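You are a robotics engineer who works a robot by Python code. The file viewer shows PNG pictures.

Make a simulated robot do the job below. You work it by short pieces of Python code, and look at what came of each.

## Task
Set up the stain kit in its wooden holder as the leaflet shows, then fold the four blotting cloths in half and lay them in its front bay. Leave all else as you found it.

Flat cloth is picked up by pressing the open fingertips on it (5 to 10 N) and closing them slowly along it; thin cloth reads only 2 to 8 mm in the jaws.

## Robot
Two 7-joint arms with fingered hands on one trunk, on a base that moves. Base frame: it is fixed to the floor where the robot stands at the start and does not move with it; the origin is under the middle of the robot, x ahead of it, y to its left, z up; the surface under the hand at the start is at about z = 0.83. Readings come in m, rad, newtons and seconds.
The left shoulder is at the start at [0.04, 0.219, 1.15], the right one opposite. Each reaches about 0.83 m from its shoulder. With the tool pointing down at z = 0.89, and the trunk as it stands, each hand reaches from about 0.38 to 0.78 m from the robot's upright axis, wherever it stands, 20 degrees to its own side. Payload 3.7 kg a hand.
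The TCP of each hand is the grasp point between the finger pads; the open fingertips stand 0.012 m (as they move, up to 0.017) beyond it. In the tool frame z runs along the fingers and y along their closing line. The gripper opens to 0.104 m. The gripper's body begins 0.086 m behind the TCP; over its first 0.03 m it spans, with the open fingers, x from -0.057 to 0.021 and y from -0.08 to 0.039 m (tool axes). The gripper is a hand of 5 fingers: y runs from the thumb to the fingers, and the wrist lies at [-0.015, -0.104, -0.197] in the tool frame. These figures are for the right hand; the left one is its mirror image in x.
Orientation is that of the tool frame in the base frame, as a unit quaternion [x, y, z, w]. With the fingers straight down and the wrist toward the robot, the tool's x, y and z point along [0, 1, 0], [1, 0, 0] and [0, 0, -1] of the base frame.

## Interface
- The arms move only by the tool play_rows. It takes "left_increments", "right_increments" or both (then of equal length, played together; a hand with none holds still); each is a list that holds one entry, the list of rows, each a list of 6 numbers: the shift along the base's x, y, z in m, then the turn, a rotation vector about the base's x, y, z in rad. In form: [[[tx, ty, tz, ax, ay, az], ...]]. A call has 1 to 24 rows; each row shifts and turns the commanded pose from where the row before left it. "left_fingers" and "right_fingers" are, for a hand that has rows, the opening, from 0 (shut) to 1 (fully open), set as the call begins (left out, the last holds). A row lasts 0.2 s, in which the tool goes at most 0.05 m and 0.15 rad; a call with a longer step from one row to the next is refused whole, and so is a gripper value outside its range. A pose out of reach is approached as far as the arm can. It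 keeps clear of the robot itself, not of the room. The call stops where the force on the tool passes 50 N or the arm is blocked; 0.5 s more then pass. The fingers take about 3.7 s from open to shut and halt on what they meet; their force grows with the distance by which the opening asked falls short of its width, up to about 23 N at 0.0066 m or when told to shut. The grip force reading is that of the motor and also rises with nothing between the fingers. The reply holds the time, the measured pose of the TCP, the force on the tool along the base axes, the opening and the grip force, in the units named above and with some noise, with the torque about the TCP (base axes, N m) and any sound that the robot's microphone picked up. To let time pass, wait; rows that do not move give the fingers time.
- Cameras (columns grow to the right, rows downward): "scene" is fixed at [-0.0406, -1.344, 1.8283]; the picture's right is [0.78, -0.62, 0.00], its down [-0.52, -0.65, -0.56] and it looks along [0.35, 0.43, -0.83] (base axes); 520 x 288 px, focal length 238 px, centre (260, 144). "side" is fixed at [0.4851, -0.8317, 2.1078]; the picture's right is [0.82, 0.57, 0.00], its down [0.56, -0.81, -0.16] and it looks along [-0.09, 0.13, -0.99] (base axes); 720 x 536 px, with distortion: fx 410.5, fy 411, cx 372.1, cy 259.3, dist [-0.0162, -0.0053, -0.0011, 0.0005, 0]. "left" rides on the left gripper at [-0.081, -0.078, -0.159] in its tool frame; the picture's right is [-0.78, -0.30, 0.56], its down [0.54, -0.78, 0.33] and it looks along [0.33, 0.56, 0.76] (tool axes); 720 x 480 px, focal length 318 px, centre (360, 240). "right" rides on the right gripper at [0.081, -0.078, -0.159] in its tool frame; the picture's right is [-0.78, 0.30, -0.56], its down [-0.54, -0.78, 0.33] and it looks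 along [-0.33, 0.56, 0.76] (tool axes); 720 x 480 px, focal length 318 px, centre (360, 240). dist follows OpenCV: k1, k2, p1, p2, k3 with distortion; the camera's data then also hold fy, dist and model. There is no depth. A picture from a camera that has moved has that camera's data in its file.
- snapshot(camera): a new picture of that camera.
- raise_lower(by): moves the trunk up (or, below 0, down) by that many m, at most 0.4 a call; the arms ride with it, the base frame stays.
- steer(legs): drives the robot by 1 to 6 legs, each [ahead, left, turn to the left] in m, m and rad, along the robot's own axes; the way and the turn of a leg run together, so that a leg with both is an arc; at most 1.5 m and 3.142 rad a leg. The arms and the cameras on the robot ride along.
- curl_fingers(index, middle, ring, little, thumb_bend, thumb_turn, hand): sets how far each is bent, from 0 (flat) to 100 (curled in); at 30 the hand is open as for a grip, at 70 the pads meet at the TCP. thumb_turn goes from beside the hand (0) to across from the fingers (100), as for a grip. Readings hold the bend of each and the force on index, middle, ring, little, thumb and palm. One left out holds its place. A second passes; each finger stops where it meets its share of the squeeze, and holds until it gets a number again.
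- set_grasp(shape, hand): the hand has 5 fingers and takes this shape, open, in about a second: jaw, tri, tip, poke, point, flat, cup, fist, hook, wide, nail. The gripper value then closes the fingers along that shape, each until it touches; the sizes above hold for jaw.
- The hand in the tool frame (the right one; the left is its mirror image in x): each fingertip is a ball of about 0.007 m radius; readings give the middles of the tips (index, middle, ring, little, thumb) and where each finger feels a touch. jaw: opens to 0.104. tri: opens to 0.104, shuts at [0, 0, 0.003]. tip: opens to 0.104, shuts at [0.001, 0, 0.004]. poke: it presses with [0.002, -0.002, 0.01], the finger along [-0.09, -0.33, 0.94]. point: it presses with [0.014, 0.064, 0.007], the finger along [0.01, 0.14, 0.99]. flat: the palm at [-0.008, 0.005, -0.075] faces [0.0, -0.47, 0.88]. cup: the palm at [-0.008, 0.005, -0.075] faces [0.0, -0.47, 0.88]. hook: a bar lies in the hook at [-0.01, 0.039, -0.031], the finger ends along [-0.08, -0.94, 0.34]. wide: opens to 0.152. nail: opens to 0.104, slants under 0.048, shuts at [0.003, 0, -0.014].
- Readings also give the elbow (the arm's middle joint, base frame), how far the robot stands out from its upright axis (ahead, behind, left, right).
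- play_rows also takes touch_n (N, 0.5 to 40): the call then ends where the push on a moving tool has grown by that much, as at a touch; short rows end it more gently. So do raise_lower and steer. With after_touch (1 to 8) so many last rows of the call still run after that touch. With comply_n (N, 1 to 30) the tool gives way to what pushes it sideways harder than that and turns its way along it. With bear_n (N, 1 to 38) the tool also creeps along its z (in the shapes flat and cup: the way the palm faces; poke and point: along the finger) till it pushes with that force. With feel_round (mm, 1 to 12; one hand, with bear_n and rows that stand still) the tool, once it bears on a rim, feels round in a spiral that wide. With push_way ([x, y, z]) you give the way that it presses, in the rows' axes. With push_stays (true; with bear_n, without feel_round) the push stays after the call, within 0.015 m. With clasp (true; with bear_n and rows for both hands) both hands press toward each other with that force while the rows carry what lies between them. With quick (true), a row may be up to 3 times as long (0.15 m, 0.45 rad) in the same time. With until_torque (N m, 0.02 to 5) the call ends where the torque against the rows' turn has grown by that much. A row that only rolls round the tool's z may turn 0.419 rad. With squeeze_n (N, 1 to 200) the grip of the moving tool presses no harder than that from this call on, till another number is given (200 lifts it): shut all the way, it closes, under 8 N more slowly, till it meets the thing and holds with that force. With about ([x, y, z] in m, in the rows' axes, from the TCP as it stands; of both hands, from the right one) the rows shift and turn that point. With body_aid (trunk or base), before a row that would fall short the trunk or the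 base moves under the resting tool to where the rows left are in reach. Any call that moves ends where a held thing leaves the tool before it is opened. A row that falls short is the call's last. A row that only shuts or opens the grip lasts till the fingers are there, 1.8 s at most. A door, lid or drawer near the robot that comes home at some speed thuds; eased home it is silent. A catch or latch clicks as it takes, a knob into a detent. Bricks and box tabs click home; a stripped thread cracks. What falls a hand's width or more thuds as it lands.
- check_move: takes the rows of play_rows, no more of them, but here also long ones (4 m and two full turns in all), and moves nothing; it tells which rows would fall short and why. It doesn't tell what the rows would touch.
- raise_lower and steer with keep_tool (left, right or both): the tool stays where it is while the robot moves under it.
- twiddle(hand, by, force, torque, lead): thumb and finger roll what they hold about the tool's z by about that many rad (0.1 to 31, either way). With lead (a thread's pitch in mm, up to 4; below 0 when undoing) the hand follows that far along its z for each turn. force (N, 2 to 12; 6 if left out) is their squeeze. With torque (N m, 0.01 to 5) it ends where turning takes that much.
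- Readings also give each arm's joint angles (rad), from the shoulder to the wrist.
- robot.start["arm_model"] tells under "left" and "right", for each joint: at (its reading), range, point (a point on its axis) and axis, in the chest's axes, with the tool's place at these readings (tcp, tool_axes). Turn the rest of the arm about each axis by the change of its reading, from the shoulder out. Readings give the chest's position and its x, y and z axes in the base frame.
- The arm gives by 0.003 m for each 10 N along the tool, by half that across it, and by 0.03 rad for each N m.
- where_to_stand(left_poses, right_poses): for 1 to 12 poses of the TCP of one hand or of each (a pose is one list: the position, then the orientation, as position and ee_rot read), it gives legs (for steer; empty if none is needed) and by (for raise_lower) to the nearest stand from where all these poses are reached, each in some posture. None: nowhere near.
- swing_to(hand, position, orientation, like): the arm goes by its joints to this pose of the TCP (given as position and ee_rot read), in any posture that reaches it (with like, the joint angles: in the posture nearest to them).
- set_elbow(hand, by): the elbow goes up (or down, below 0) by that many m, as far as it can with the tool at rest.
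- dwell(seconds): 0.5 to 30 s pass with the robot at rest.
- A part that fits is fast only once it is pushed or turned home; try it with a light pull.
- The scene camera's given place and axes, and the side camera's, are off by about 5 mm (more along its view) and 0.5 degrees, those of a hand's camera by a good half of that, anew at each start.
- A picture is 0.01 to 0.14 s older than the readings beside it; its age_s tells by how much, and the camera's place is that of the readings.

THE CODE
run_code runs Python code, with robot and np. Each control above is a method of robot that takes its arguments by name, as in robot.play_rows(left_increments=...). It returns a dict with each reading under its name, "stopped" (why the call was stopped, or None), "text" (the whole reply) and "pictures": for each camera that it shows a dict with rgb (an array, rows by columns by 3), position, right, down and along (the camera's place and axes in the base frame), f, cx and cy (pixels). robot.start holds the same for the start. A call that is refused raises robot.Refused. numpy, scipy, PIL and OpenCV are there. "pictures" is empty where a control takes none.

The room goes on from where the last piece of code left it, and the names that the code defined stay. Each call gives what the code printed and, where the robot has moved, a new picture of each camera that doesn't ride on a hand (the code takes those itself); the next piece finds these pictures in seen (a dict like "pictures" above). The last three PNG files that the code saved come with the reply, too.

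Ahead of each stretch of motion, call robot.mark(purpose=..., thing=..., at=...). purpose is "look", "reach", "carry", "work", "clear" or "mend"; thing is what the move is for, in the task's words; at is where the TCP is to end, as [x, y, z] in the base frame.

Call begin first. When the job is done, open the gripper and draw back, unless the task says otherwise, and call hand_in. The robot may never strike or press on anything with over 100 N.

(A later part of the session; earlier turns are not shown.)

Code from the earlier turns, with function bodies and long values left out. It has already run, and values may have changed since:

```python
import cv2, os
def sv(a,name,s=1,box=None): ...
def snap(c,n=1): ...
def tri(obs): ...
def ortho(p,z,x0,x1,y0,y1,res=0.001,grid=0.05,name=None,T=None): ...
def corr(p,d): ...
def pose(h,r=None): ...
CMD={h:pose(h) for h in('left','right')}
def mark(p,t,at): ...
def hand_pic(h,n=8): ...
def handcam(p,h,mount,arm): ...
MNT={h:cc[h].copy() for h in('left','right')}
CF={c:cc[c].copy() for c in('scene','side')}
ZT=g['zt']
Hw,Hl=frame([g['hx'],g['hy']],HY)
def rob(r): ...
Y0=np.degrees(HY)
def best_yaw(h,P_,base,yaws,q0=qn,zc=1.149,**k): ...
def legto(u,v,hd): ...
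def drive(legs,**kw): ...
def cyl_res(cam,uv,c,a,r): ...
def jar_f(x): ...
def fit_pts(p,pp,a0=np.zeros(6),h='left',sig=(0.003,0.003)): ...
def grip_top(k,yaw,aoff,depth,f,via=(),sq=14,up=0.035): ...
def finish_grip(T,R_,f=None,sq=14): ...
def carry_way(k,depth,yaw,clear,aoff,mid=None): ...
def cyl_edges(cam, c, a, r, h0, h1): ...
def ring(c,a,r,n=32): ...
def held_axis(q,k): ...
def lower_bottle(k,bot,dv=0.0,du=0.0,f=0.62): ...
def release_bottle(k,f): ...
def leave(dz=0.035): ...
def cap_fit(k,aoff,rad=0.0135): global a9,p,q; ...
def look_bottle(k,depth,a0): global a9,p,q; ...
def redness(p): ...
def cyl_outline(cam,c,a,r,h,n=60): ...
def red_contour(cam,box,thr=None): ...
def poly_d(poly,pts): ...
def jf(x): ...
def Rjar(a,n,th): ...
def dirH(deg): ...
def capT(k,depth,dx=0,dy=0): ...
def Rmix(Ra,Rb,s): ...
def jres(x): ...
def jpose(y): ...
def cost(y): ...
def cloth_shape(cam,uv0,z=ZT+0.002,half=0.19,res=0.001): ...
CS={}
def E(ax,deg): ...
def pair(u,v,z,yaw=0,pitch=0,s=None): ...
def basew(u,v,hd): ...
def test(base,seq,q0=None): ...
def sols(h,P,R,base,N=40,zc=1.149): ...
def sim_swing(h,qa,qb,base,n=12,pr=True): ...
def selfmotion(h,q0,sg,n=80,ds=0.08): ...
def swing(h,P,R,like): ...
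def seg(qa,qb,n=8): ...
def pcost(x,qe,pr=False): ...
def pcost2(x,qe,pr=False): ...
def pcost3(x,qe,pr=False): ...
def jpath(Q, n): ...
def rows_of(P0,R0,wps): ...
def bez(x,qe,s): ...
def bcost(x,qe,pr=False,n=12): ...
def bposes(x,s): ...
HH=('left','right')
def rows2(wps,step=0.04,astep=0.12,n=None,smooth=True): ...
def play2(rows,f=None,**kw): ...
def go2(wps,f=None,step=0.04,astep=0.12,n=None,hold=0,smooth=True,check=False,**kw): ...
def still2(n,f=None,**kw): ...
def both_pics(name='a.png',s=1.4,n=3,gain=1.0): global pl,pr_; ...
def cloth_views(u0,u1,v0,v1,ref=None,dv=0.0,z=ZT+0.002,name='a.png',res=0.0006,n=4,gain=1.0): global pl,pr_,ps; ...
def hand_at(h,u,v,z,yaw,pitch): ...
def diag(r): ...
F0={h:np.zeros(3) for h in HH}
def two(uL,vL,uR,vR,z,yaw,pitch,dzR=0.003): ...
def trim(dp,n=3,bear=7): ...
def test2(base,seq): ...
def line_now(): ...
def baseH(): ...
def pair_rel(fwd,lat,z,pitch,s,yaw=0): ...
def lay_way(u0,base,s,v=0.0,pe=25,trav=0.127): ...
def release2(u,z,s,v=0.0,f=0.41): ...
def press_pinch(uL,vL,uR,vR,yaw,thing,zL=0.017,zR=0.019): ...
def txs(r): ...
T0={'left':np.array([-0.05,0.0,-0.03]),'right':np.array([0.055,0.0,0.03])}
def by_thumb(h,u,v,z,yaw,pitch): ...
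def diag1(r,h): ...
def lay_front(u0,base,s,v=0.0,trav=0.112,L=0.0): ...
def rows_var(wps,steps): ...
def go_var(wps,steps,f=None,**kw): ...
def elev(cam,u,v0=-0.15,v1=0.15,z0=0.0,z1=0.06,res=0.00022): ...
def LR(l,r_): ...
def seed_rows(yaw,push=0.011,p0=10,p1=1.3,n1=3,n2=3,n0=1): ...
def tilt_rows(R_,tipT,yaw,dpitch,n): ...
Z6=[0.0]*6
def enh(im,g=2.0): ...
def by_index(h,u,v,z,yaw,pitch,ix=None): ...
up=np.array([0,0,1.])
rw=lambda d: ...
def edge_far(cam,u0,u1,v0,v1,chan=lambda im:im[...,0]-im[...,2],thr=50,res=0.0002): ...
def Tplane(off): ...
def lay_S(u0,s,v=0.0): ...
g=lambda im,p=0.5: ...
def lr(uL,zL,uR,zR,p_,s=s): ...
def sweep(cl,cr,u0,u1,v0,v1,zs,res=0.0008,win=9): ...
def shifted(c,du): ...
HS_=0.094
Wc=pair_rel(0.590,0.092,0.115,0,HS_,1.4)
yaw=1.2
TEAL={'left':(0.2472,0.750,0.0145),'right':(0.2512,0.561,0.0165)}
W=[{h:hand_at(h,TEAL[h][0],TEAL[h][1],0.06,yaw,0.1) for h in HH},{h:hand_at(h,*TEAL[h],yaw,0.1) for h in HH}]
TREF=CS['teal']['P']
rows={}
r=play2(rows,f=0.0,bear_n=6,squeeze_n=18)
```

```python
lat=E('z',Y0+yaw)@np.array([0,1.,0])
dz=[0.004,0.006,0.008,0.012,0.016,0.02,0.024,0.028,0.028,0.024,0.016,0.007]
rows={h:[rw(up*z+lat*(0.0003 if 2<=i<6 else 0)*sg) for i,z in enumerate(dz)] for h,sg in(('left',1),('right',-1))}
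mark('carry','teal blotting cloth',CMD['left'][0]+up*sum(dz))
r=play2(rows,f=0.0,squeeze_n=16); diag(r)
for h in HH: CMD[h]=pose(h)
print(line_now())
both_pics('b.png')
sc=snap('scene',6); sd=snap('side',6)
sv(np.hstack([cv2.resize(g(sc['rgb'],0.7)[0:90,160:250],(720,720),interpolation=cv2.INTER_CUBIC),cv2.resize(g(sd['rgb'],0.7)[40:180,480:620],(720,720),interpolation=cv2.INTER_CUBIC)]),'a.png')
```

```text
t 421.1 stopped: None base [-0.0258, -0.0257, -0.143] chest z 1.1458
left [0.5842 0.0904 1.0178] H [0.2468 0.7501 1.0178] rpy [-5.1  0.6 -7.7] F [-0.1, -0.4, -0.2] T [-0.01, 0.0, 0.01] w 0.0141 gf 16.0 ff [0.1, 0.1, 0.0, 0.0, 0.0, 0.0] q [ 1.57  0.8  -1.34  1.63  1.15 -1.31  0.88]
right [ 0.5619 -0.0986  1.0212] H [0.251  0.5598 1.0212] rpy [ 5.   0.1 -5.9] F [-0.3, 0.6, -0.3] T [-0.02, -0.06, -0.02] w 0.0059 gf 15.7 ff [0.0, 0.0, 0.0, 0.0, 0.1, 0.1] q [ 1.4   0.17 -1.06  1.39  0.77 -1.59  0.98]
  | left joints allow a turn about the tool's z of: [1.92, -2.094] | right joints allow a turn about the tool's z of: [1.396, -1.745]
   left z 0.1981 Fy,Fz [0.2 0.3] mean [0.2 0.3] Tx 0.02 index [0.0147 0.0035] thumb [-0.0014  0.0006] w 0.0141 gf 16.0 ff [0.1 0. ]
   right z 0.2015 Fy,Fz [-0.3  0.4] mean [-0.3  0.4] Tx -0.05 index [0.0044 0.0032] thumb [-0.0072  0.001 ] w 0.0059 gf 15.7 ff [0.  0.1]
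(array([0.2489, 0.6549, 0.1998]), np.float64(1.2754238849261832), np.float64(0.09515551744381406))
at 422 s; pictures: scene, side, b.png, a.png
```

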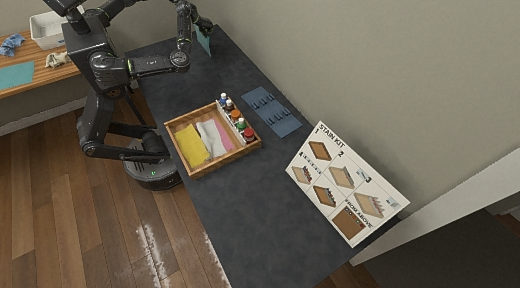

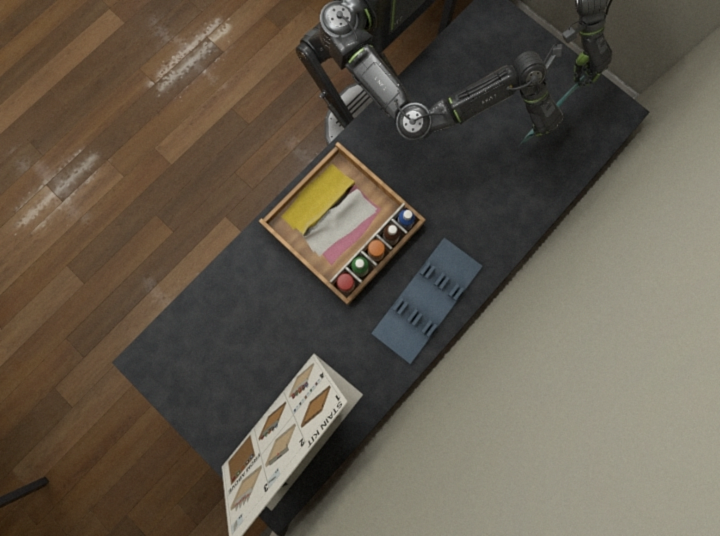

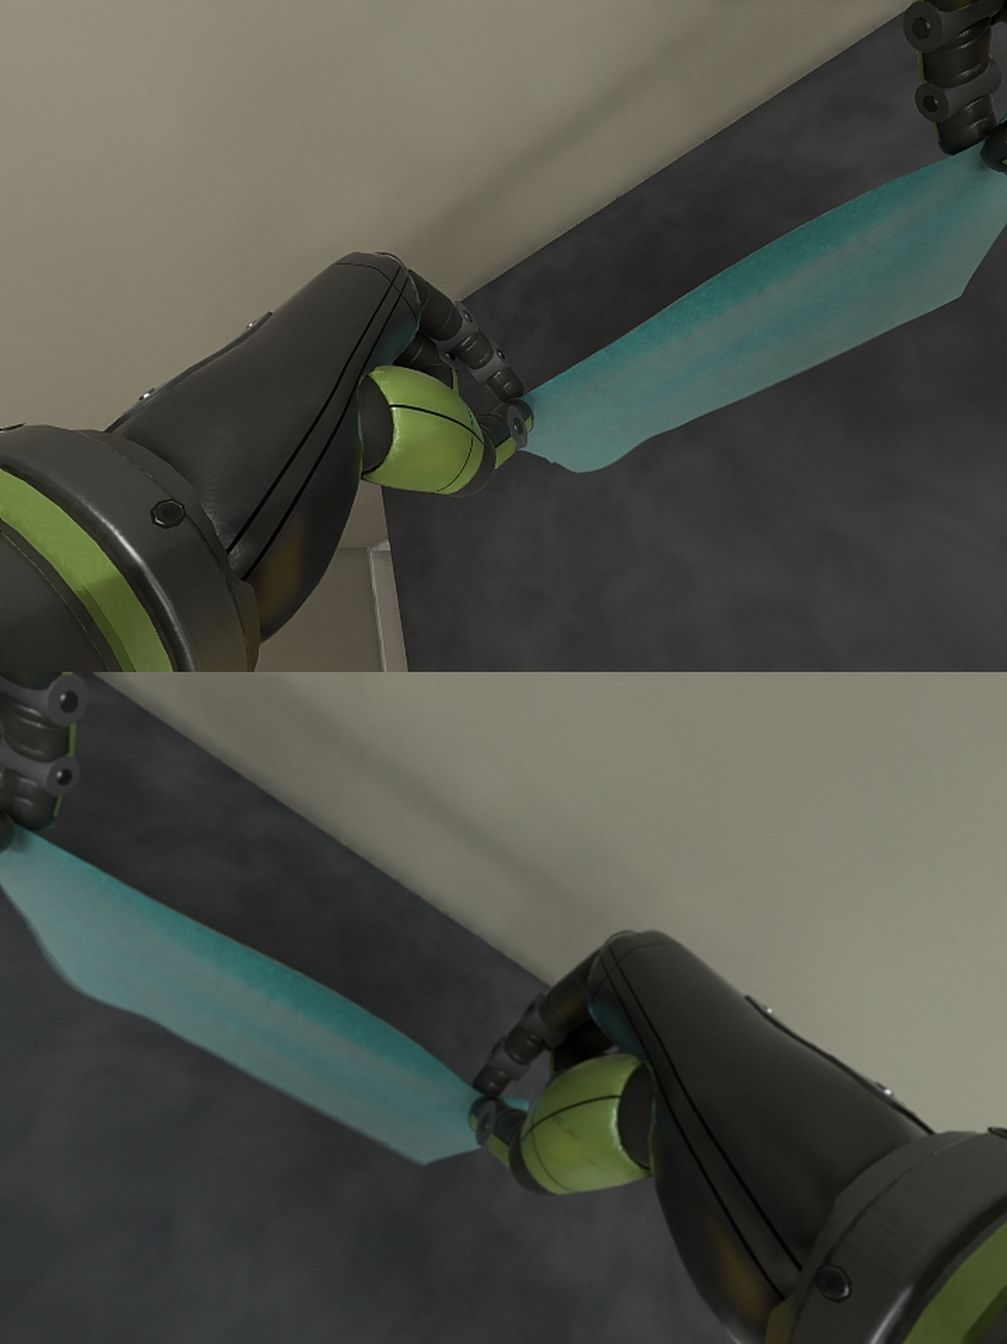

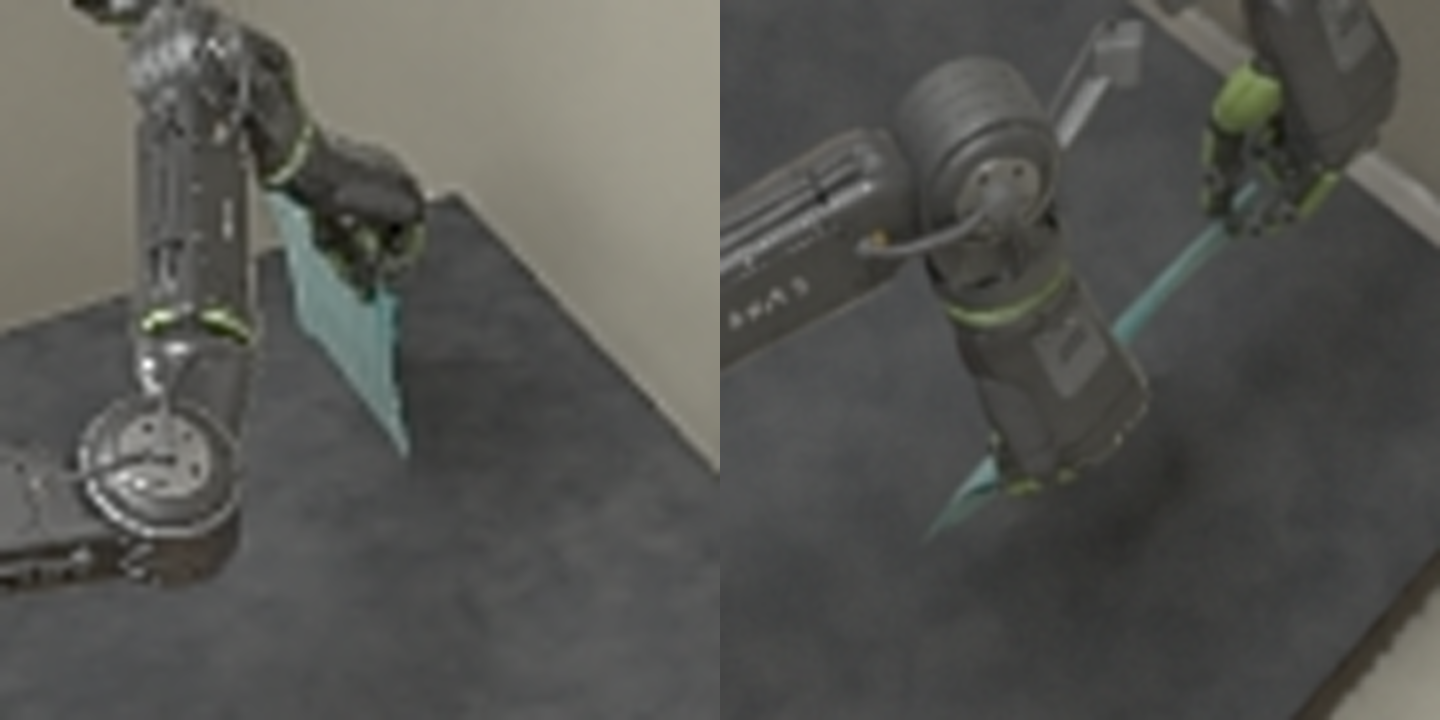

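```python
pl=hand_pic('left',6); pr_=hand_pic('right',6); ps=corr(snap('side',8),CF['side']); pc=corr(snap('scene',8),CF['scene'])
cl=handcam(pl,'left',MNT['left'],np.zeros(6)); cr=handcam(pr_,'right',MNT['right'],np.zeros(6))
x,e=tri([(cr,303.6,351.4),(cl,687,211.4),(ps,520.4,145),(pc,210.8,57.5)]); print(Hl(x)-[0,0,ZT],e)
s=0.095
Wc=pair_rel(0.625,-0.145,0.21,0,s)
test2(basew(-0.341,0.55,0),[('c',dict(CMD)),('carry',Wc)])
for bu in(-0.63,-0.65):
    PW=[(-0.005,0.21,0),(-0.005,0.15,3),(-0.04,0.138,5),(-0.095,0.128,8),(-0.045,0.142,5),(-0.09,0.095,8),(-0.135,0.045,14)]
    test2(basew(bu,0.145,0),[(str(i),pair(u,0,z,0,p_,s)) for i,(u,z,p_) in enumerate(PW)])
go2([Wc],check=True)
```

```text
[0.2437 0.5404 0.0751] [array([-4.1, -1.8]), array([-3.7, -0.7]), array([-3.3,  2.4]), array([-0.3, -1.5])]
left c e0.000 m0.71 q4 1.61 elz 0.33 | carry e0.000 m0.46 q4 1.08 elz 0.36
right c e0.000 m0.58 q4 1.39 elz 0.35 | carry e0.000 m0.66 q4 1.41 elz 0.34
left 0 e0.000 m0.46 q4 1.08 elz 0.36 | 1 e0.000 m0.47 q4 1.18 elz 0.32 | 2 e0.000 m0.52 q4 1.40 elz 0.31 | 3 e0.000 m0.58 q4 1.68 elz 0.30 | 4 e0.000 m0.57 q4 1.42 elz 0.31 | 5 e0.000 m0.59 q4 1.64 elz 0.28 | 6 e0.000 m0.52 q4 1.81 elz 0.22
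right 0 e0.000 m0.66 q4 1.40 elz 0.31 | 1 e0.000 m0.74 q4 1.49 elz 0.29 | 2 e0.000 m0.82 q4 1.69 elz 0.28 | 3 e0.000 m0.55 q4 1.97 elz 0.28 | 4 e0.000 m0.61 q4 1.71 elz 0.28 | 5 e0.000 m0.58 q4 1.93 elz 0.26 | 6 e0.000 m0.40 q4 2.11 elz 0.24
left 0 e0.000 m0.41 q4 0.95 elz 0.36 | 1 e0.000 m0.43 q4 1.06 elz 0.32 | 2 e0.000 m0.48 q4 1.30 elz 0.31 | 3 e0.000 m0.56 q4 1.60 elz 0.30 | 4 e0.000 m0.54 q4 1.33 elz 0.31 | 5 e0.000 m0.56 q4 1.56 elz 0.27 | 6 e0.000 m0.57 q4 1.75 elz 0.22
right 0 e0.000 m0.68 q4 1.29 elz 0.31 | 1 e0.000 m0.75 q4 1.38 elz 0.29 | 2 e0.000 m0.87 q4 1.60 elz 0.28 | 3 e0.000 m0.63 q4 1.88 elz 0.27 | 4 e0.000 m0.69 q4 1.62 elz 0.28 | 5 e0.000 m0.66 q4 1.85 elz 0.26 | 6 e0.000 m0.48 q4 2.04 elz 0.24
8 every row is in reach
left fingertips at the last pose, as now bent (base frame): [[0.599, -0.168, 1.027], [0.586, -0.151, 1.088], [0.587, -0.134, 1.094], [0.588, -0.122, 1.097], [0.585, -0.165, 1.03]]
right fingertips at the last pose, as now bent (base frame): [[0.564, -0.35, 1.027], [0.555, -0.365, 1.087], [0.551, -0.382, 1.093], [0.548, -0.394, 1.096], [0.551, -0.352, 1.029]]
at 422 s; pictures: scene, side
```

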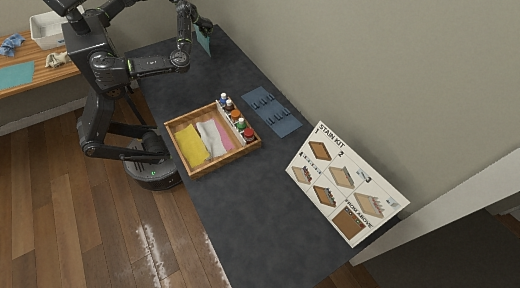

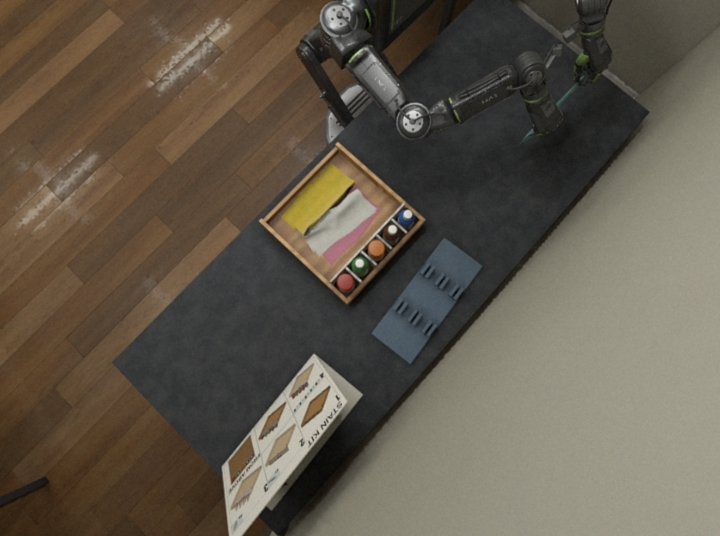

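```python
Wc=pair_rel(0.610,-0.145,0.21,0,s)
mark('carry','teal blotting cloth',pair(-0.01,0,0.21,0,0,s)['left'][0])
r=go2([Wc],step=0.032); diag(r)
if not r['stopped']:
    l1=legto(-0.575,0.44,0); l2=[-0.045,-0.295,0.0]
    r=drive([l1,l2]); diag(r)
print(line_now())
both_pics('b.png')
```

```text
t 425.3 stopped: None base [-0.0258, -0.0257, -0.143] chest z 1.1449
left [ 0.5705 -0.1644  1.0299] H [0.2687 0.4959 1.0299] rpy [-4.7 -0.1 -9.3] F [0.0, 0.1, -0.2] T [-0.04, 0.01, -0.01] w 0.0141 gf 16.0 ff [0.0, 0.1, 0.1, 0.0, 0.0, 0.0] q [ 1.66  0.11 -1.42  1.2   1.05 -1.37  1.12]
right [ 0.5441 -0.3507  1.0294] H [0.2685 0.3077 1.0294] rpy [ 5.  -0.1 -7. ] F [-0.1, -0.3, 0.0] T [0.07, -0.01, 0.04] w 0.0059 gf 16.4 ff [0.0, 0.0, 0.1, 0.0, 0.0, 0.0] q [ 1.31  0.7  -0.87  1.49  0.99 -1.48  0.59]
  | left joints allow a turn about the tool's z of: [1.571, -0.873] | right joints allow a turn about the tool's z of: [1.92, -1.571]
   left z 0.2102 Fy,Fz [0.2 0.3] mean [0.2 0.3] Tx 0.02 index [0.0147 0.0035] thumb [-0.0014  0.0006] w 0.0141 gf 16.0 ff [0. 0.]
   right z 0.2097 Fy,Fz [ 0. -0.] mean [ 0. -0.] Tx 0.02 index [0.0044 0.0032] thumb [-0.0072  0.001 ] w 0.0059 gf 16.4 ff [0. 0.]
t 429.6 stopped: None base [-0.3654, -0.3864, -0.149] chest z 1.1447
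left [ 0.2333 -0.527   1.0301] H [-0.0147  0.0898  1.0301] rpy [-4.7 -0.1 -9.6] F [-0.2, 0.0, -0.6] T [-0.06, -0.04, -0.01] w 0.0141 gf 15.6 ff [0.0, 0.1, 0.1, 0.1, 0.1, 0.0] q [ 1.66  0.11 -1.42  1.2   1.05 -1.37  1.12]
right [ 0.2064 -0.7133  1.0295] H [-0.0154 -0.0984  1.0295] rpy [ 5.1 -0.1 -7.1] F [0.0, -0.1, 0.0] T [0.06, 0.02, 0.04] w 0.0059 gf 16.0 ff [0.0, 0.0, 0.0, 0.0, 0.1, 0.0] q [ 1.31  0.7  -0.87  1.49  0.99 -1.48  0.59]
   base in H [-0.6271  0.1457] -0.5
   left z 0.2104 Fy,Fz [0.1 0.7] mean [0.1 0.7] Tx -0.03 index [0.0147 0.0035] thumb [-0.0014  0.0006] w 0.0141 gf 15.6 ff [0.  0.1]
   right z 0.2098 Fy,Fz [0.1 0. ] mean [0.1 0. ] Tx 0.05 index [0.0044 0.0032] thumb [-0.0072  0.001 ] w 0.0059 gf 16.0 ff [0.  0.1]
(array([-0.015 , -0.0043,  0.2101]), np.float64(-0.21158875670905625), np.float64(0.09411601882782762))
at 430 s; pictures: scene, side, b.png
```

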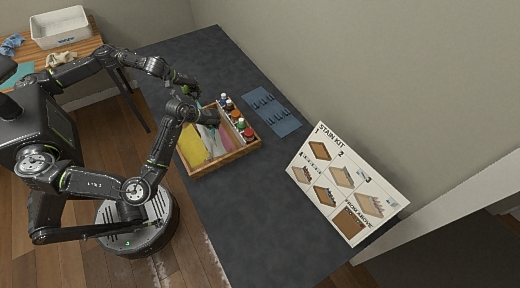

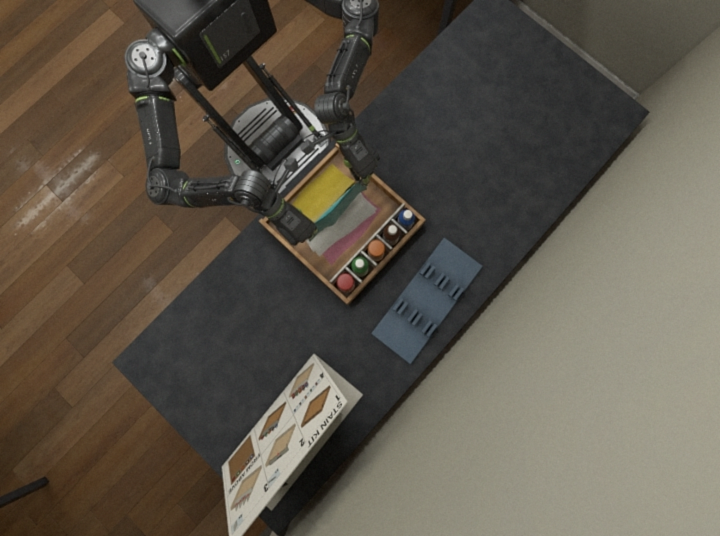

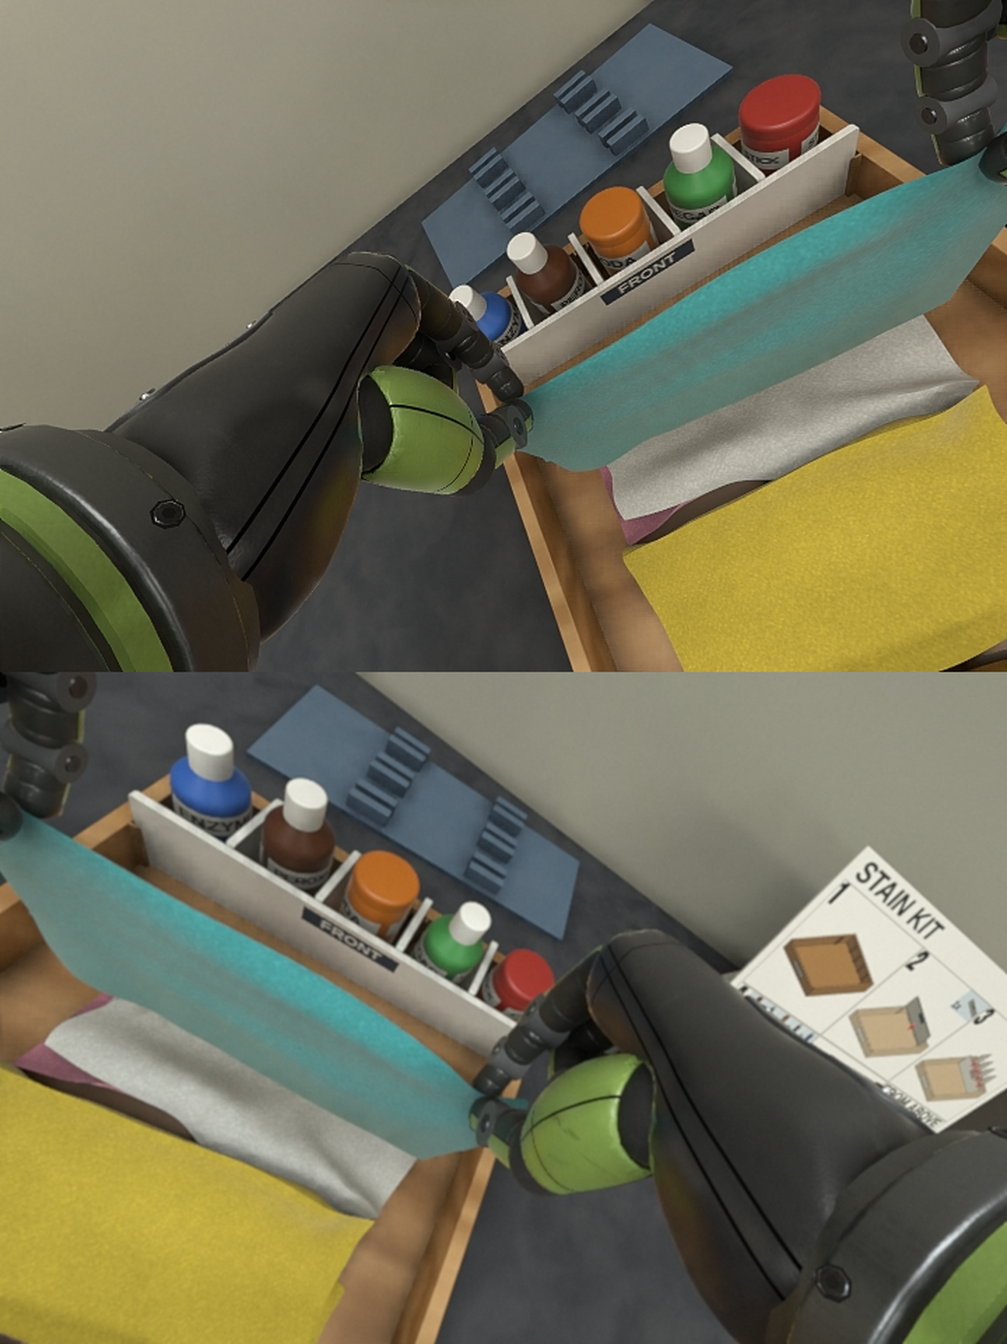

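```python
s=0.0945
PW=[(-0.008,0.159,2),(-0.040,0.149,4),(-0.095,0.134,7)]
L_=[pair(u,0,z,0,p_,s) for u,z,p_ in PW]
mark('carry','teal blotting cloth',pair(-0.14,0,0.045,0,12,s)['left'][0])
r=go_var(L_,[0.018,0.013,0.013]); diag(r)
def look3(z,u0=-0.19,u1=0.03,res=0.00035):
    global pl,pr_,ps,cl,cr
    pl=hand_pic('left',8); pr_=hand_pic('right',8); ps=corr(snap('side',16),CF['side'])
    cl=handcam(pl,'left',MNT['left'],np.zeros(6)); cr=handcam(pr_,'right',MNT['right'],np.zeros(6))
    ims=[enh(g(ortho(c,ZT+z,u0,u1,-0.16,0.16,res,0.02,T=Hw),0.75),1.8) for c in(cl,cr,ps)]
    pc=snap('scene',12); h_,w_=ims[0].shape[:2]; ims.append(cv2.resize(g(pc['rgb'],0.7)[105:175,160:262],(w_,h_),interpolation=cv2.INTER_CUBIC))
    sv(np.vstack([np.hstack(ims[:2]),np.hstack(ims[2:])]),'a.png')
look3(0.037); both_pics('b.png')
```

```text
t 432.6 stopped: None base [-0.3654, -0.3864, -0.149] chest z 1.1455
left [ 0.1553 -0.5111  0.9538] H [-0.0941  0.0947  0.9538] rpy [-4.9 -7.1 -9. ] F [-0.2, -0.5, -0.2] T [-0.04, -0.02, -0.01] w 0.0141 gf 15.6 ff [0.0, 0.0, 0.1, 0.1, 0.1, 0.1] q [ 1.51  0.25 -1.53  1.72  0.75 -1.44  1.52]
right [ 0.1284 -0.6984  0.9535] H [-0.0947 -0.0945  0.9535] rpy [ 5.1 -6.8 -7.1] F [-0.2, 0.4, -0.3] T [0.05, -0.05, 0.02] w 0.0059 gf 15.8 ff [0.0, 0.1, 0.1, 0.0, 0.1, 0.0] q [ 0.97  0.94 -0.84  1.98  0.83 -1.32  0.84]
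  | left joints allow a turn about the tool's z of: [2.618, -1.92] | right joints allow a turn about the tool's z of: [2.269, -3.491]
   left z 0.1341 Fy,Fz [0.1 0.3] mean [0.1 0.3] Tx -0.01 index [0.0147 0.0035] thumb [-0.0014  0.0006] w 0.0141 gf 15.6 ff [0.  0.1]
   right z 0.1338 Fy,Fz [-0.2  0.3] mean [-0.2  0.3] Tx -0.03 index [0.0044 0.0032] thumb [-0.0072  0.001 ] w 0.0059 gf 15.8 ff [0.  0.1]
at 433 s; pictures: scene, side, a.png, b.png
```

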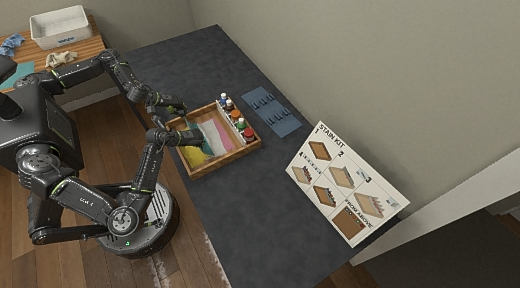

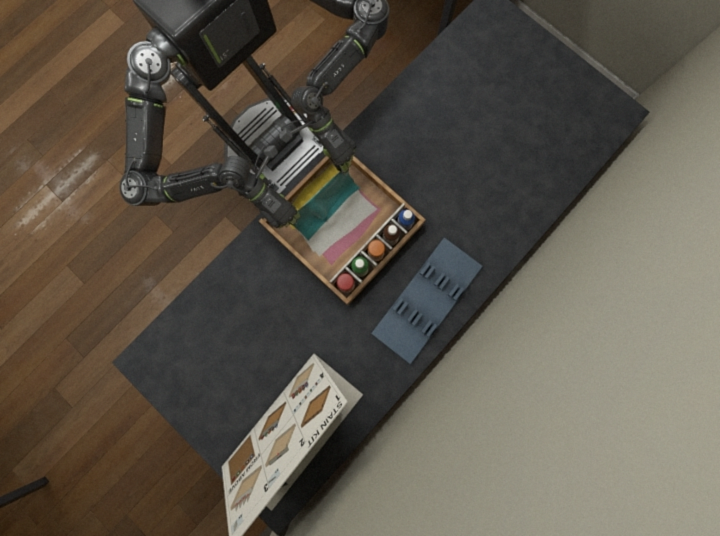

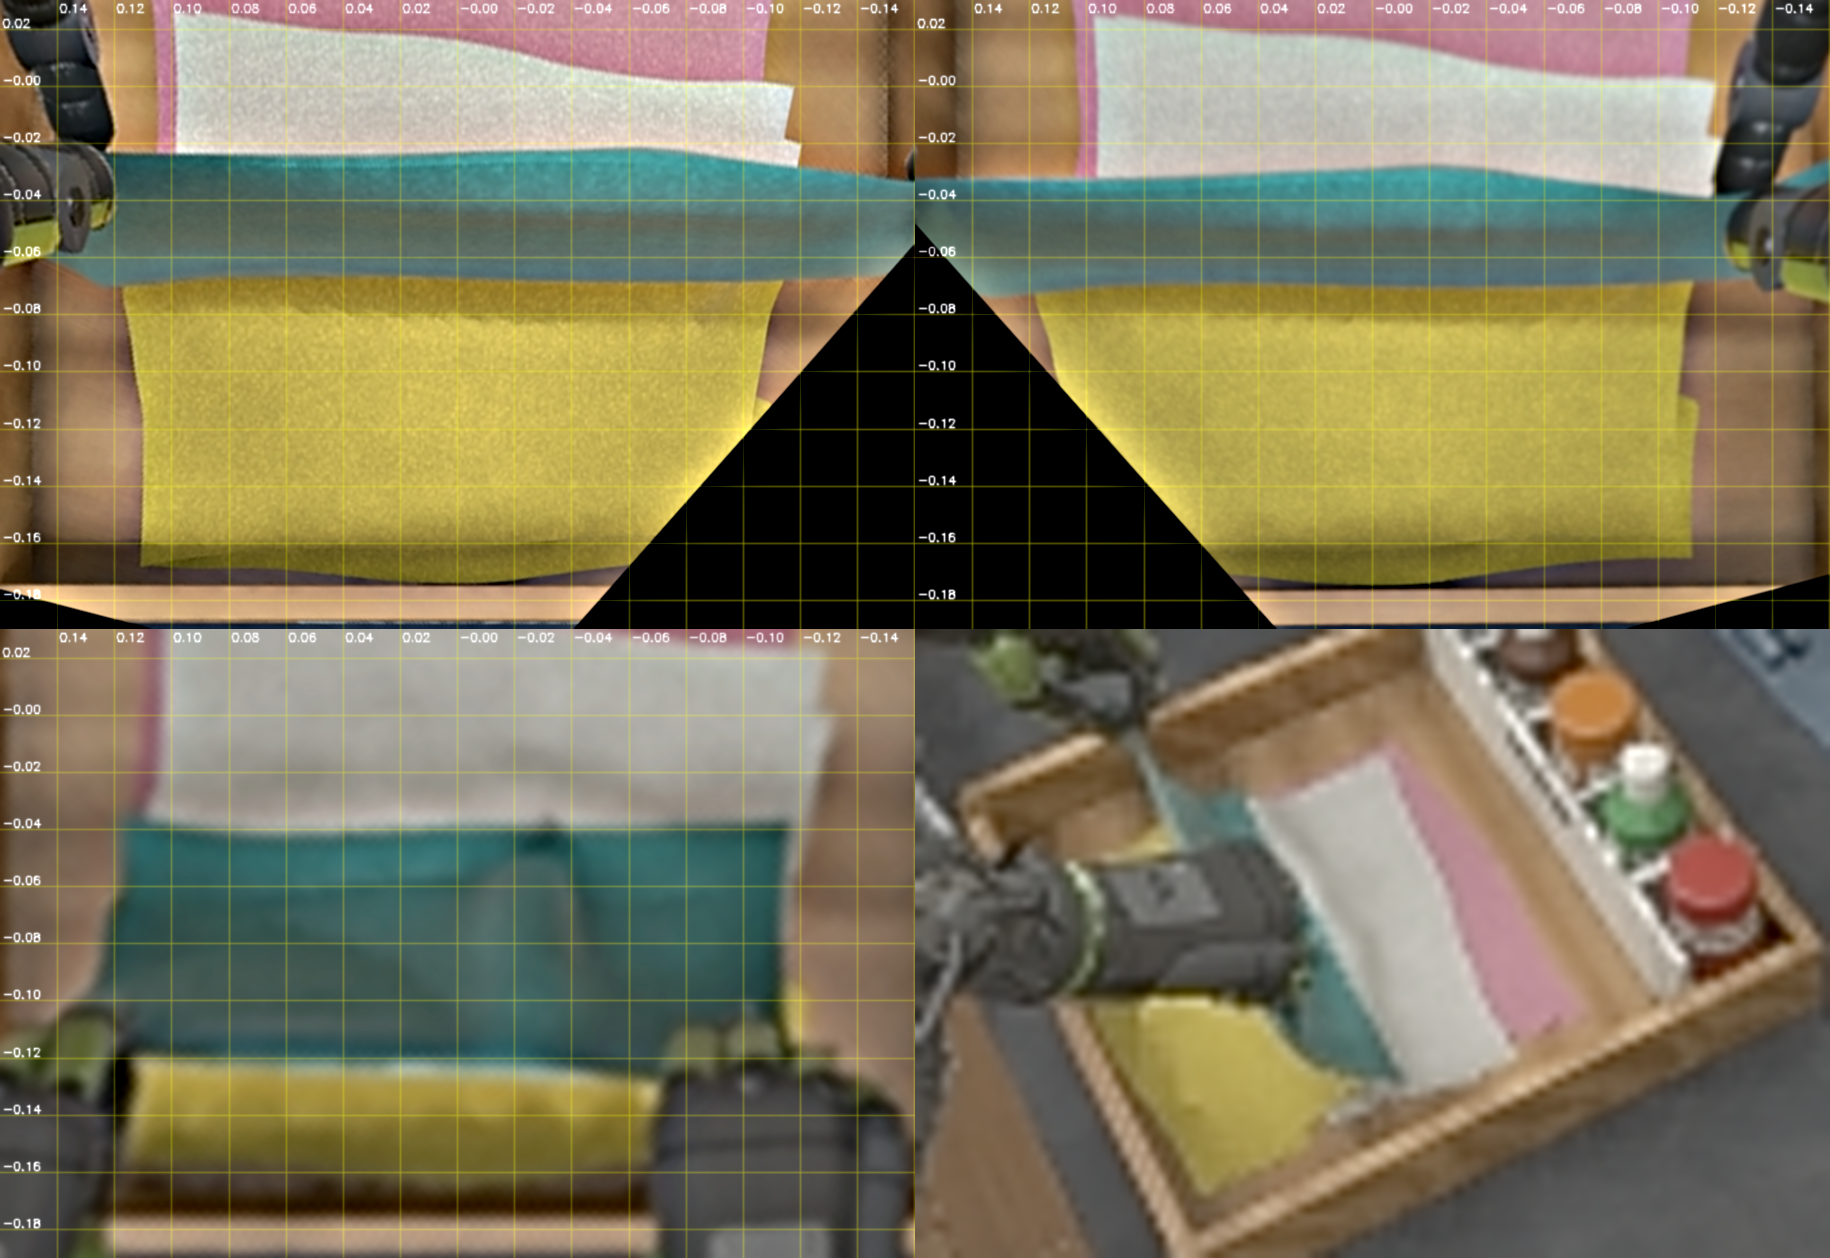

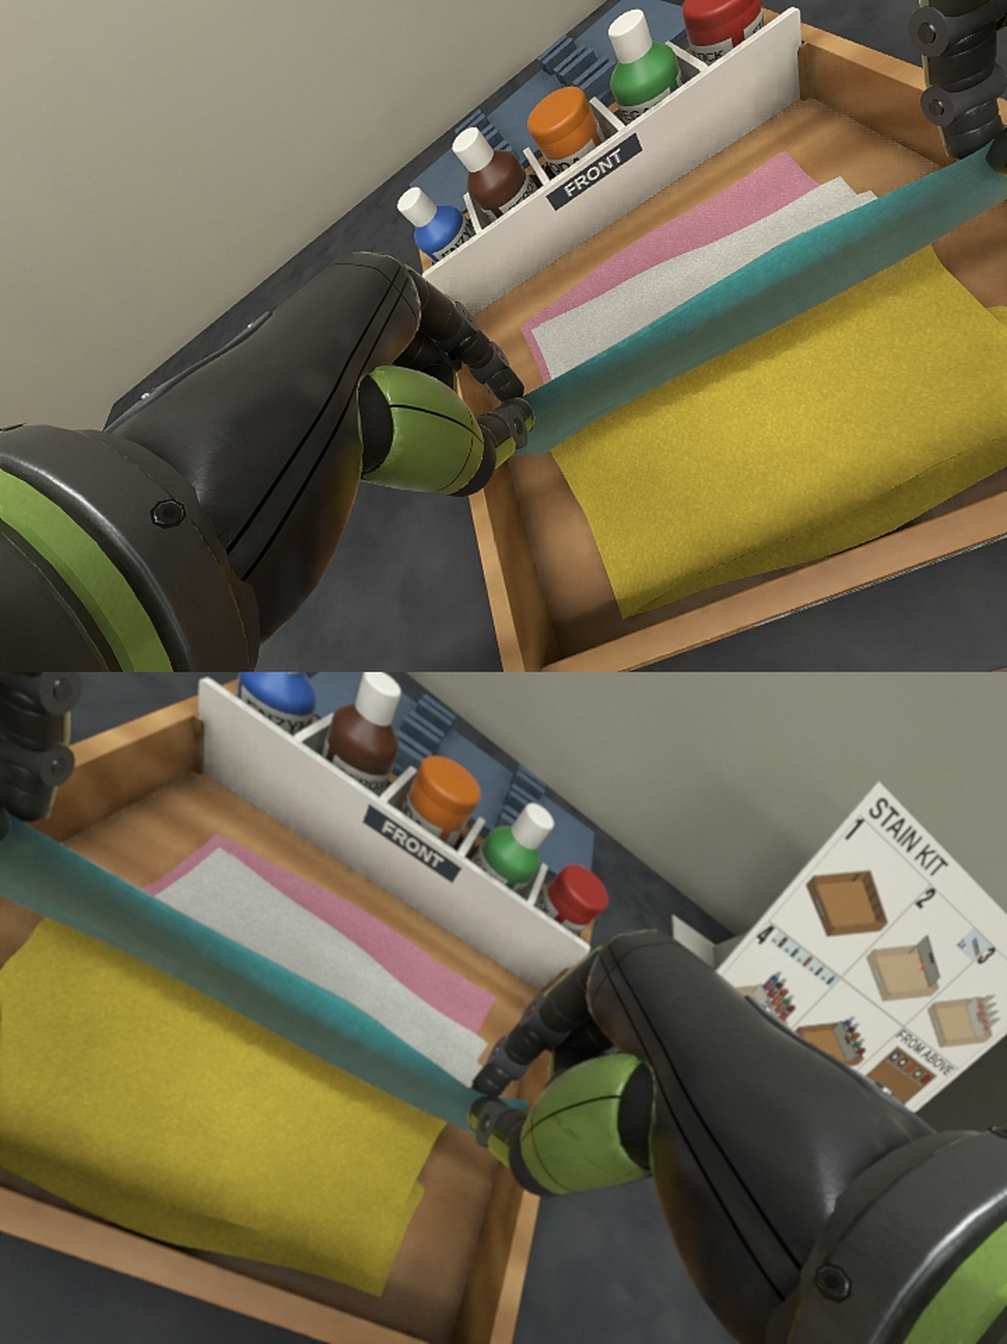

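```python
PW=[(-0.080,0.146,6),(-0.036,0.147,4)]
L_=[pair(u,0,z,0,p_,s) for u,z,p_ in PW]
mark('work','teal blotting cloth',pair(-0.125,0,0.045,0,15,s)['left'][0])
r=go_var(L_,[0.012,0.012]); diag(r)
look3(0.039); both_pics('b.png')
```

```text
t 435.3 stopped: None base [-0.3654, -0.3864, -0.149] chest z 1.1462
left [ 0.2131 -0.5177  0.9662] H [-0.036   0.0962  0.9662] rpy [-5.  -4.3 -8.9] F [-0.5, -0.5, -0.4] T [-0.07, -0.05, -0.02] w 0.0141 gf 15.7 ff [0.0, 0.1, 0.0, 0.1, 0.0, 0.0] q [ 1.54  0.2  -1.5   1.44  0.86 -1.33  1.32]
right [ 0.1866 -0.7064  0.9665] H [-0.036  -0.0943  0.9665] rpy [ 5.  -4.2 -7.1] F [-0.2, 0.7, 0.0] T [0.03, -0.04, -0.01] w 0.0059 gf 16.3 ff [0.0, 0.0, 0.1, 0.1, 0.0, 0.0] q [ 1.1   0.79 -0.85  1.69  0.87 -1.34  0.69]
  | left joints allow a turn about the tool's z of: [1.92, -1.222] | right joints allow a turn about the tool's z of: [2.443, -1.92]
   left z 0.1465 Fy,Fz [-0.2  0.5] mean [-0.2  0.5] Tx -0.04 index [0.0147 0.0035] thumb [-0.0014  0.0006] w 0.0141 gf 15.7 ff [0. 0.]
   right z 0.1468 Fy,Fz [-0.2  0.1] mean [-0.2  0.1] Tx -0.02 index [0.0044 0.0032] thumb [-0.0072  0.001 ] w 0.0059 gf 16.3 ff [0. 0.]
at 436 s; pictures: scene, side, a.png, b.png
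```

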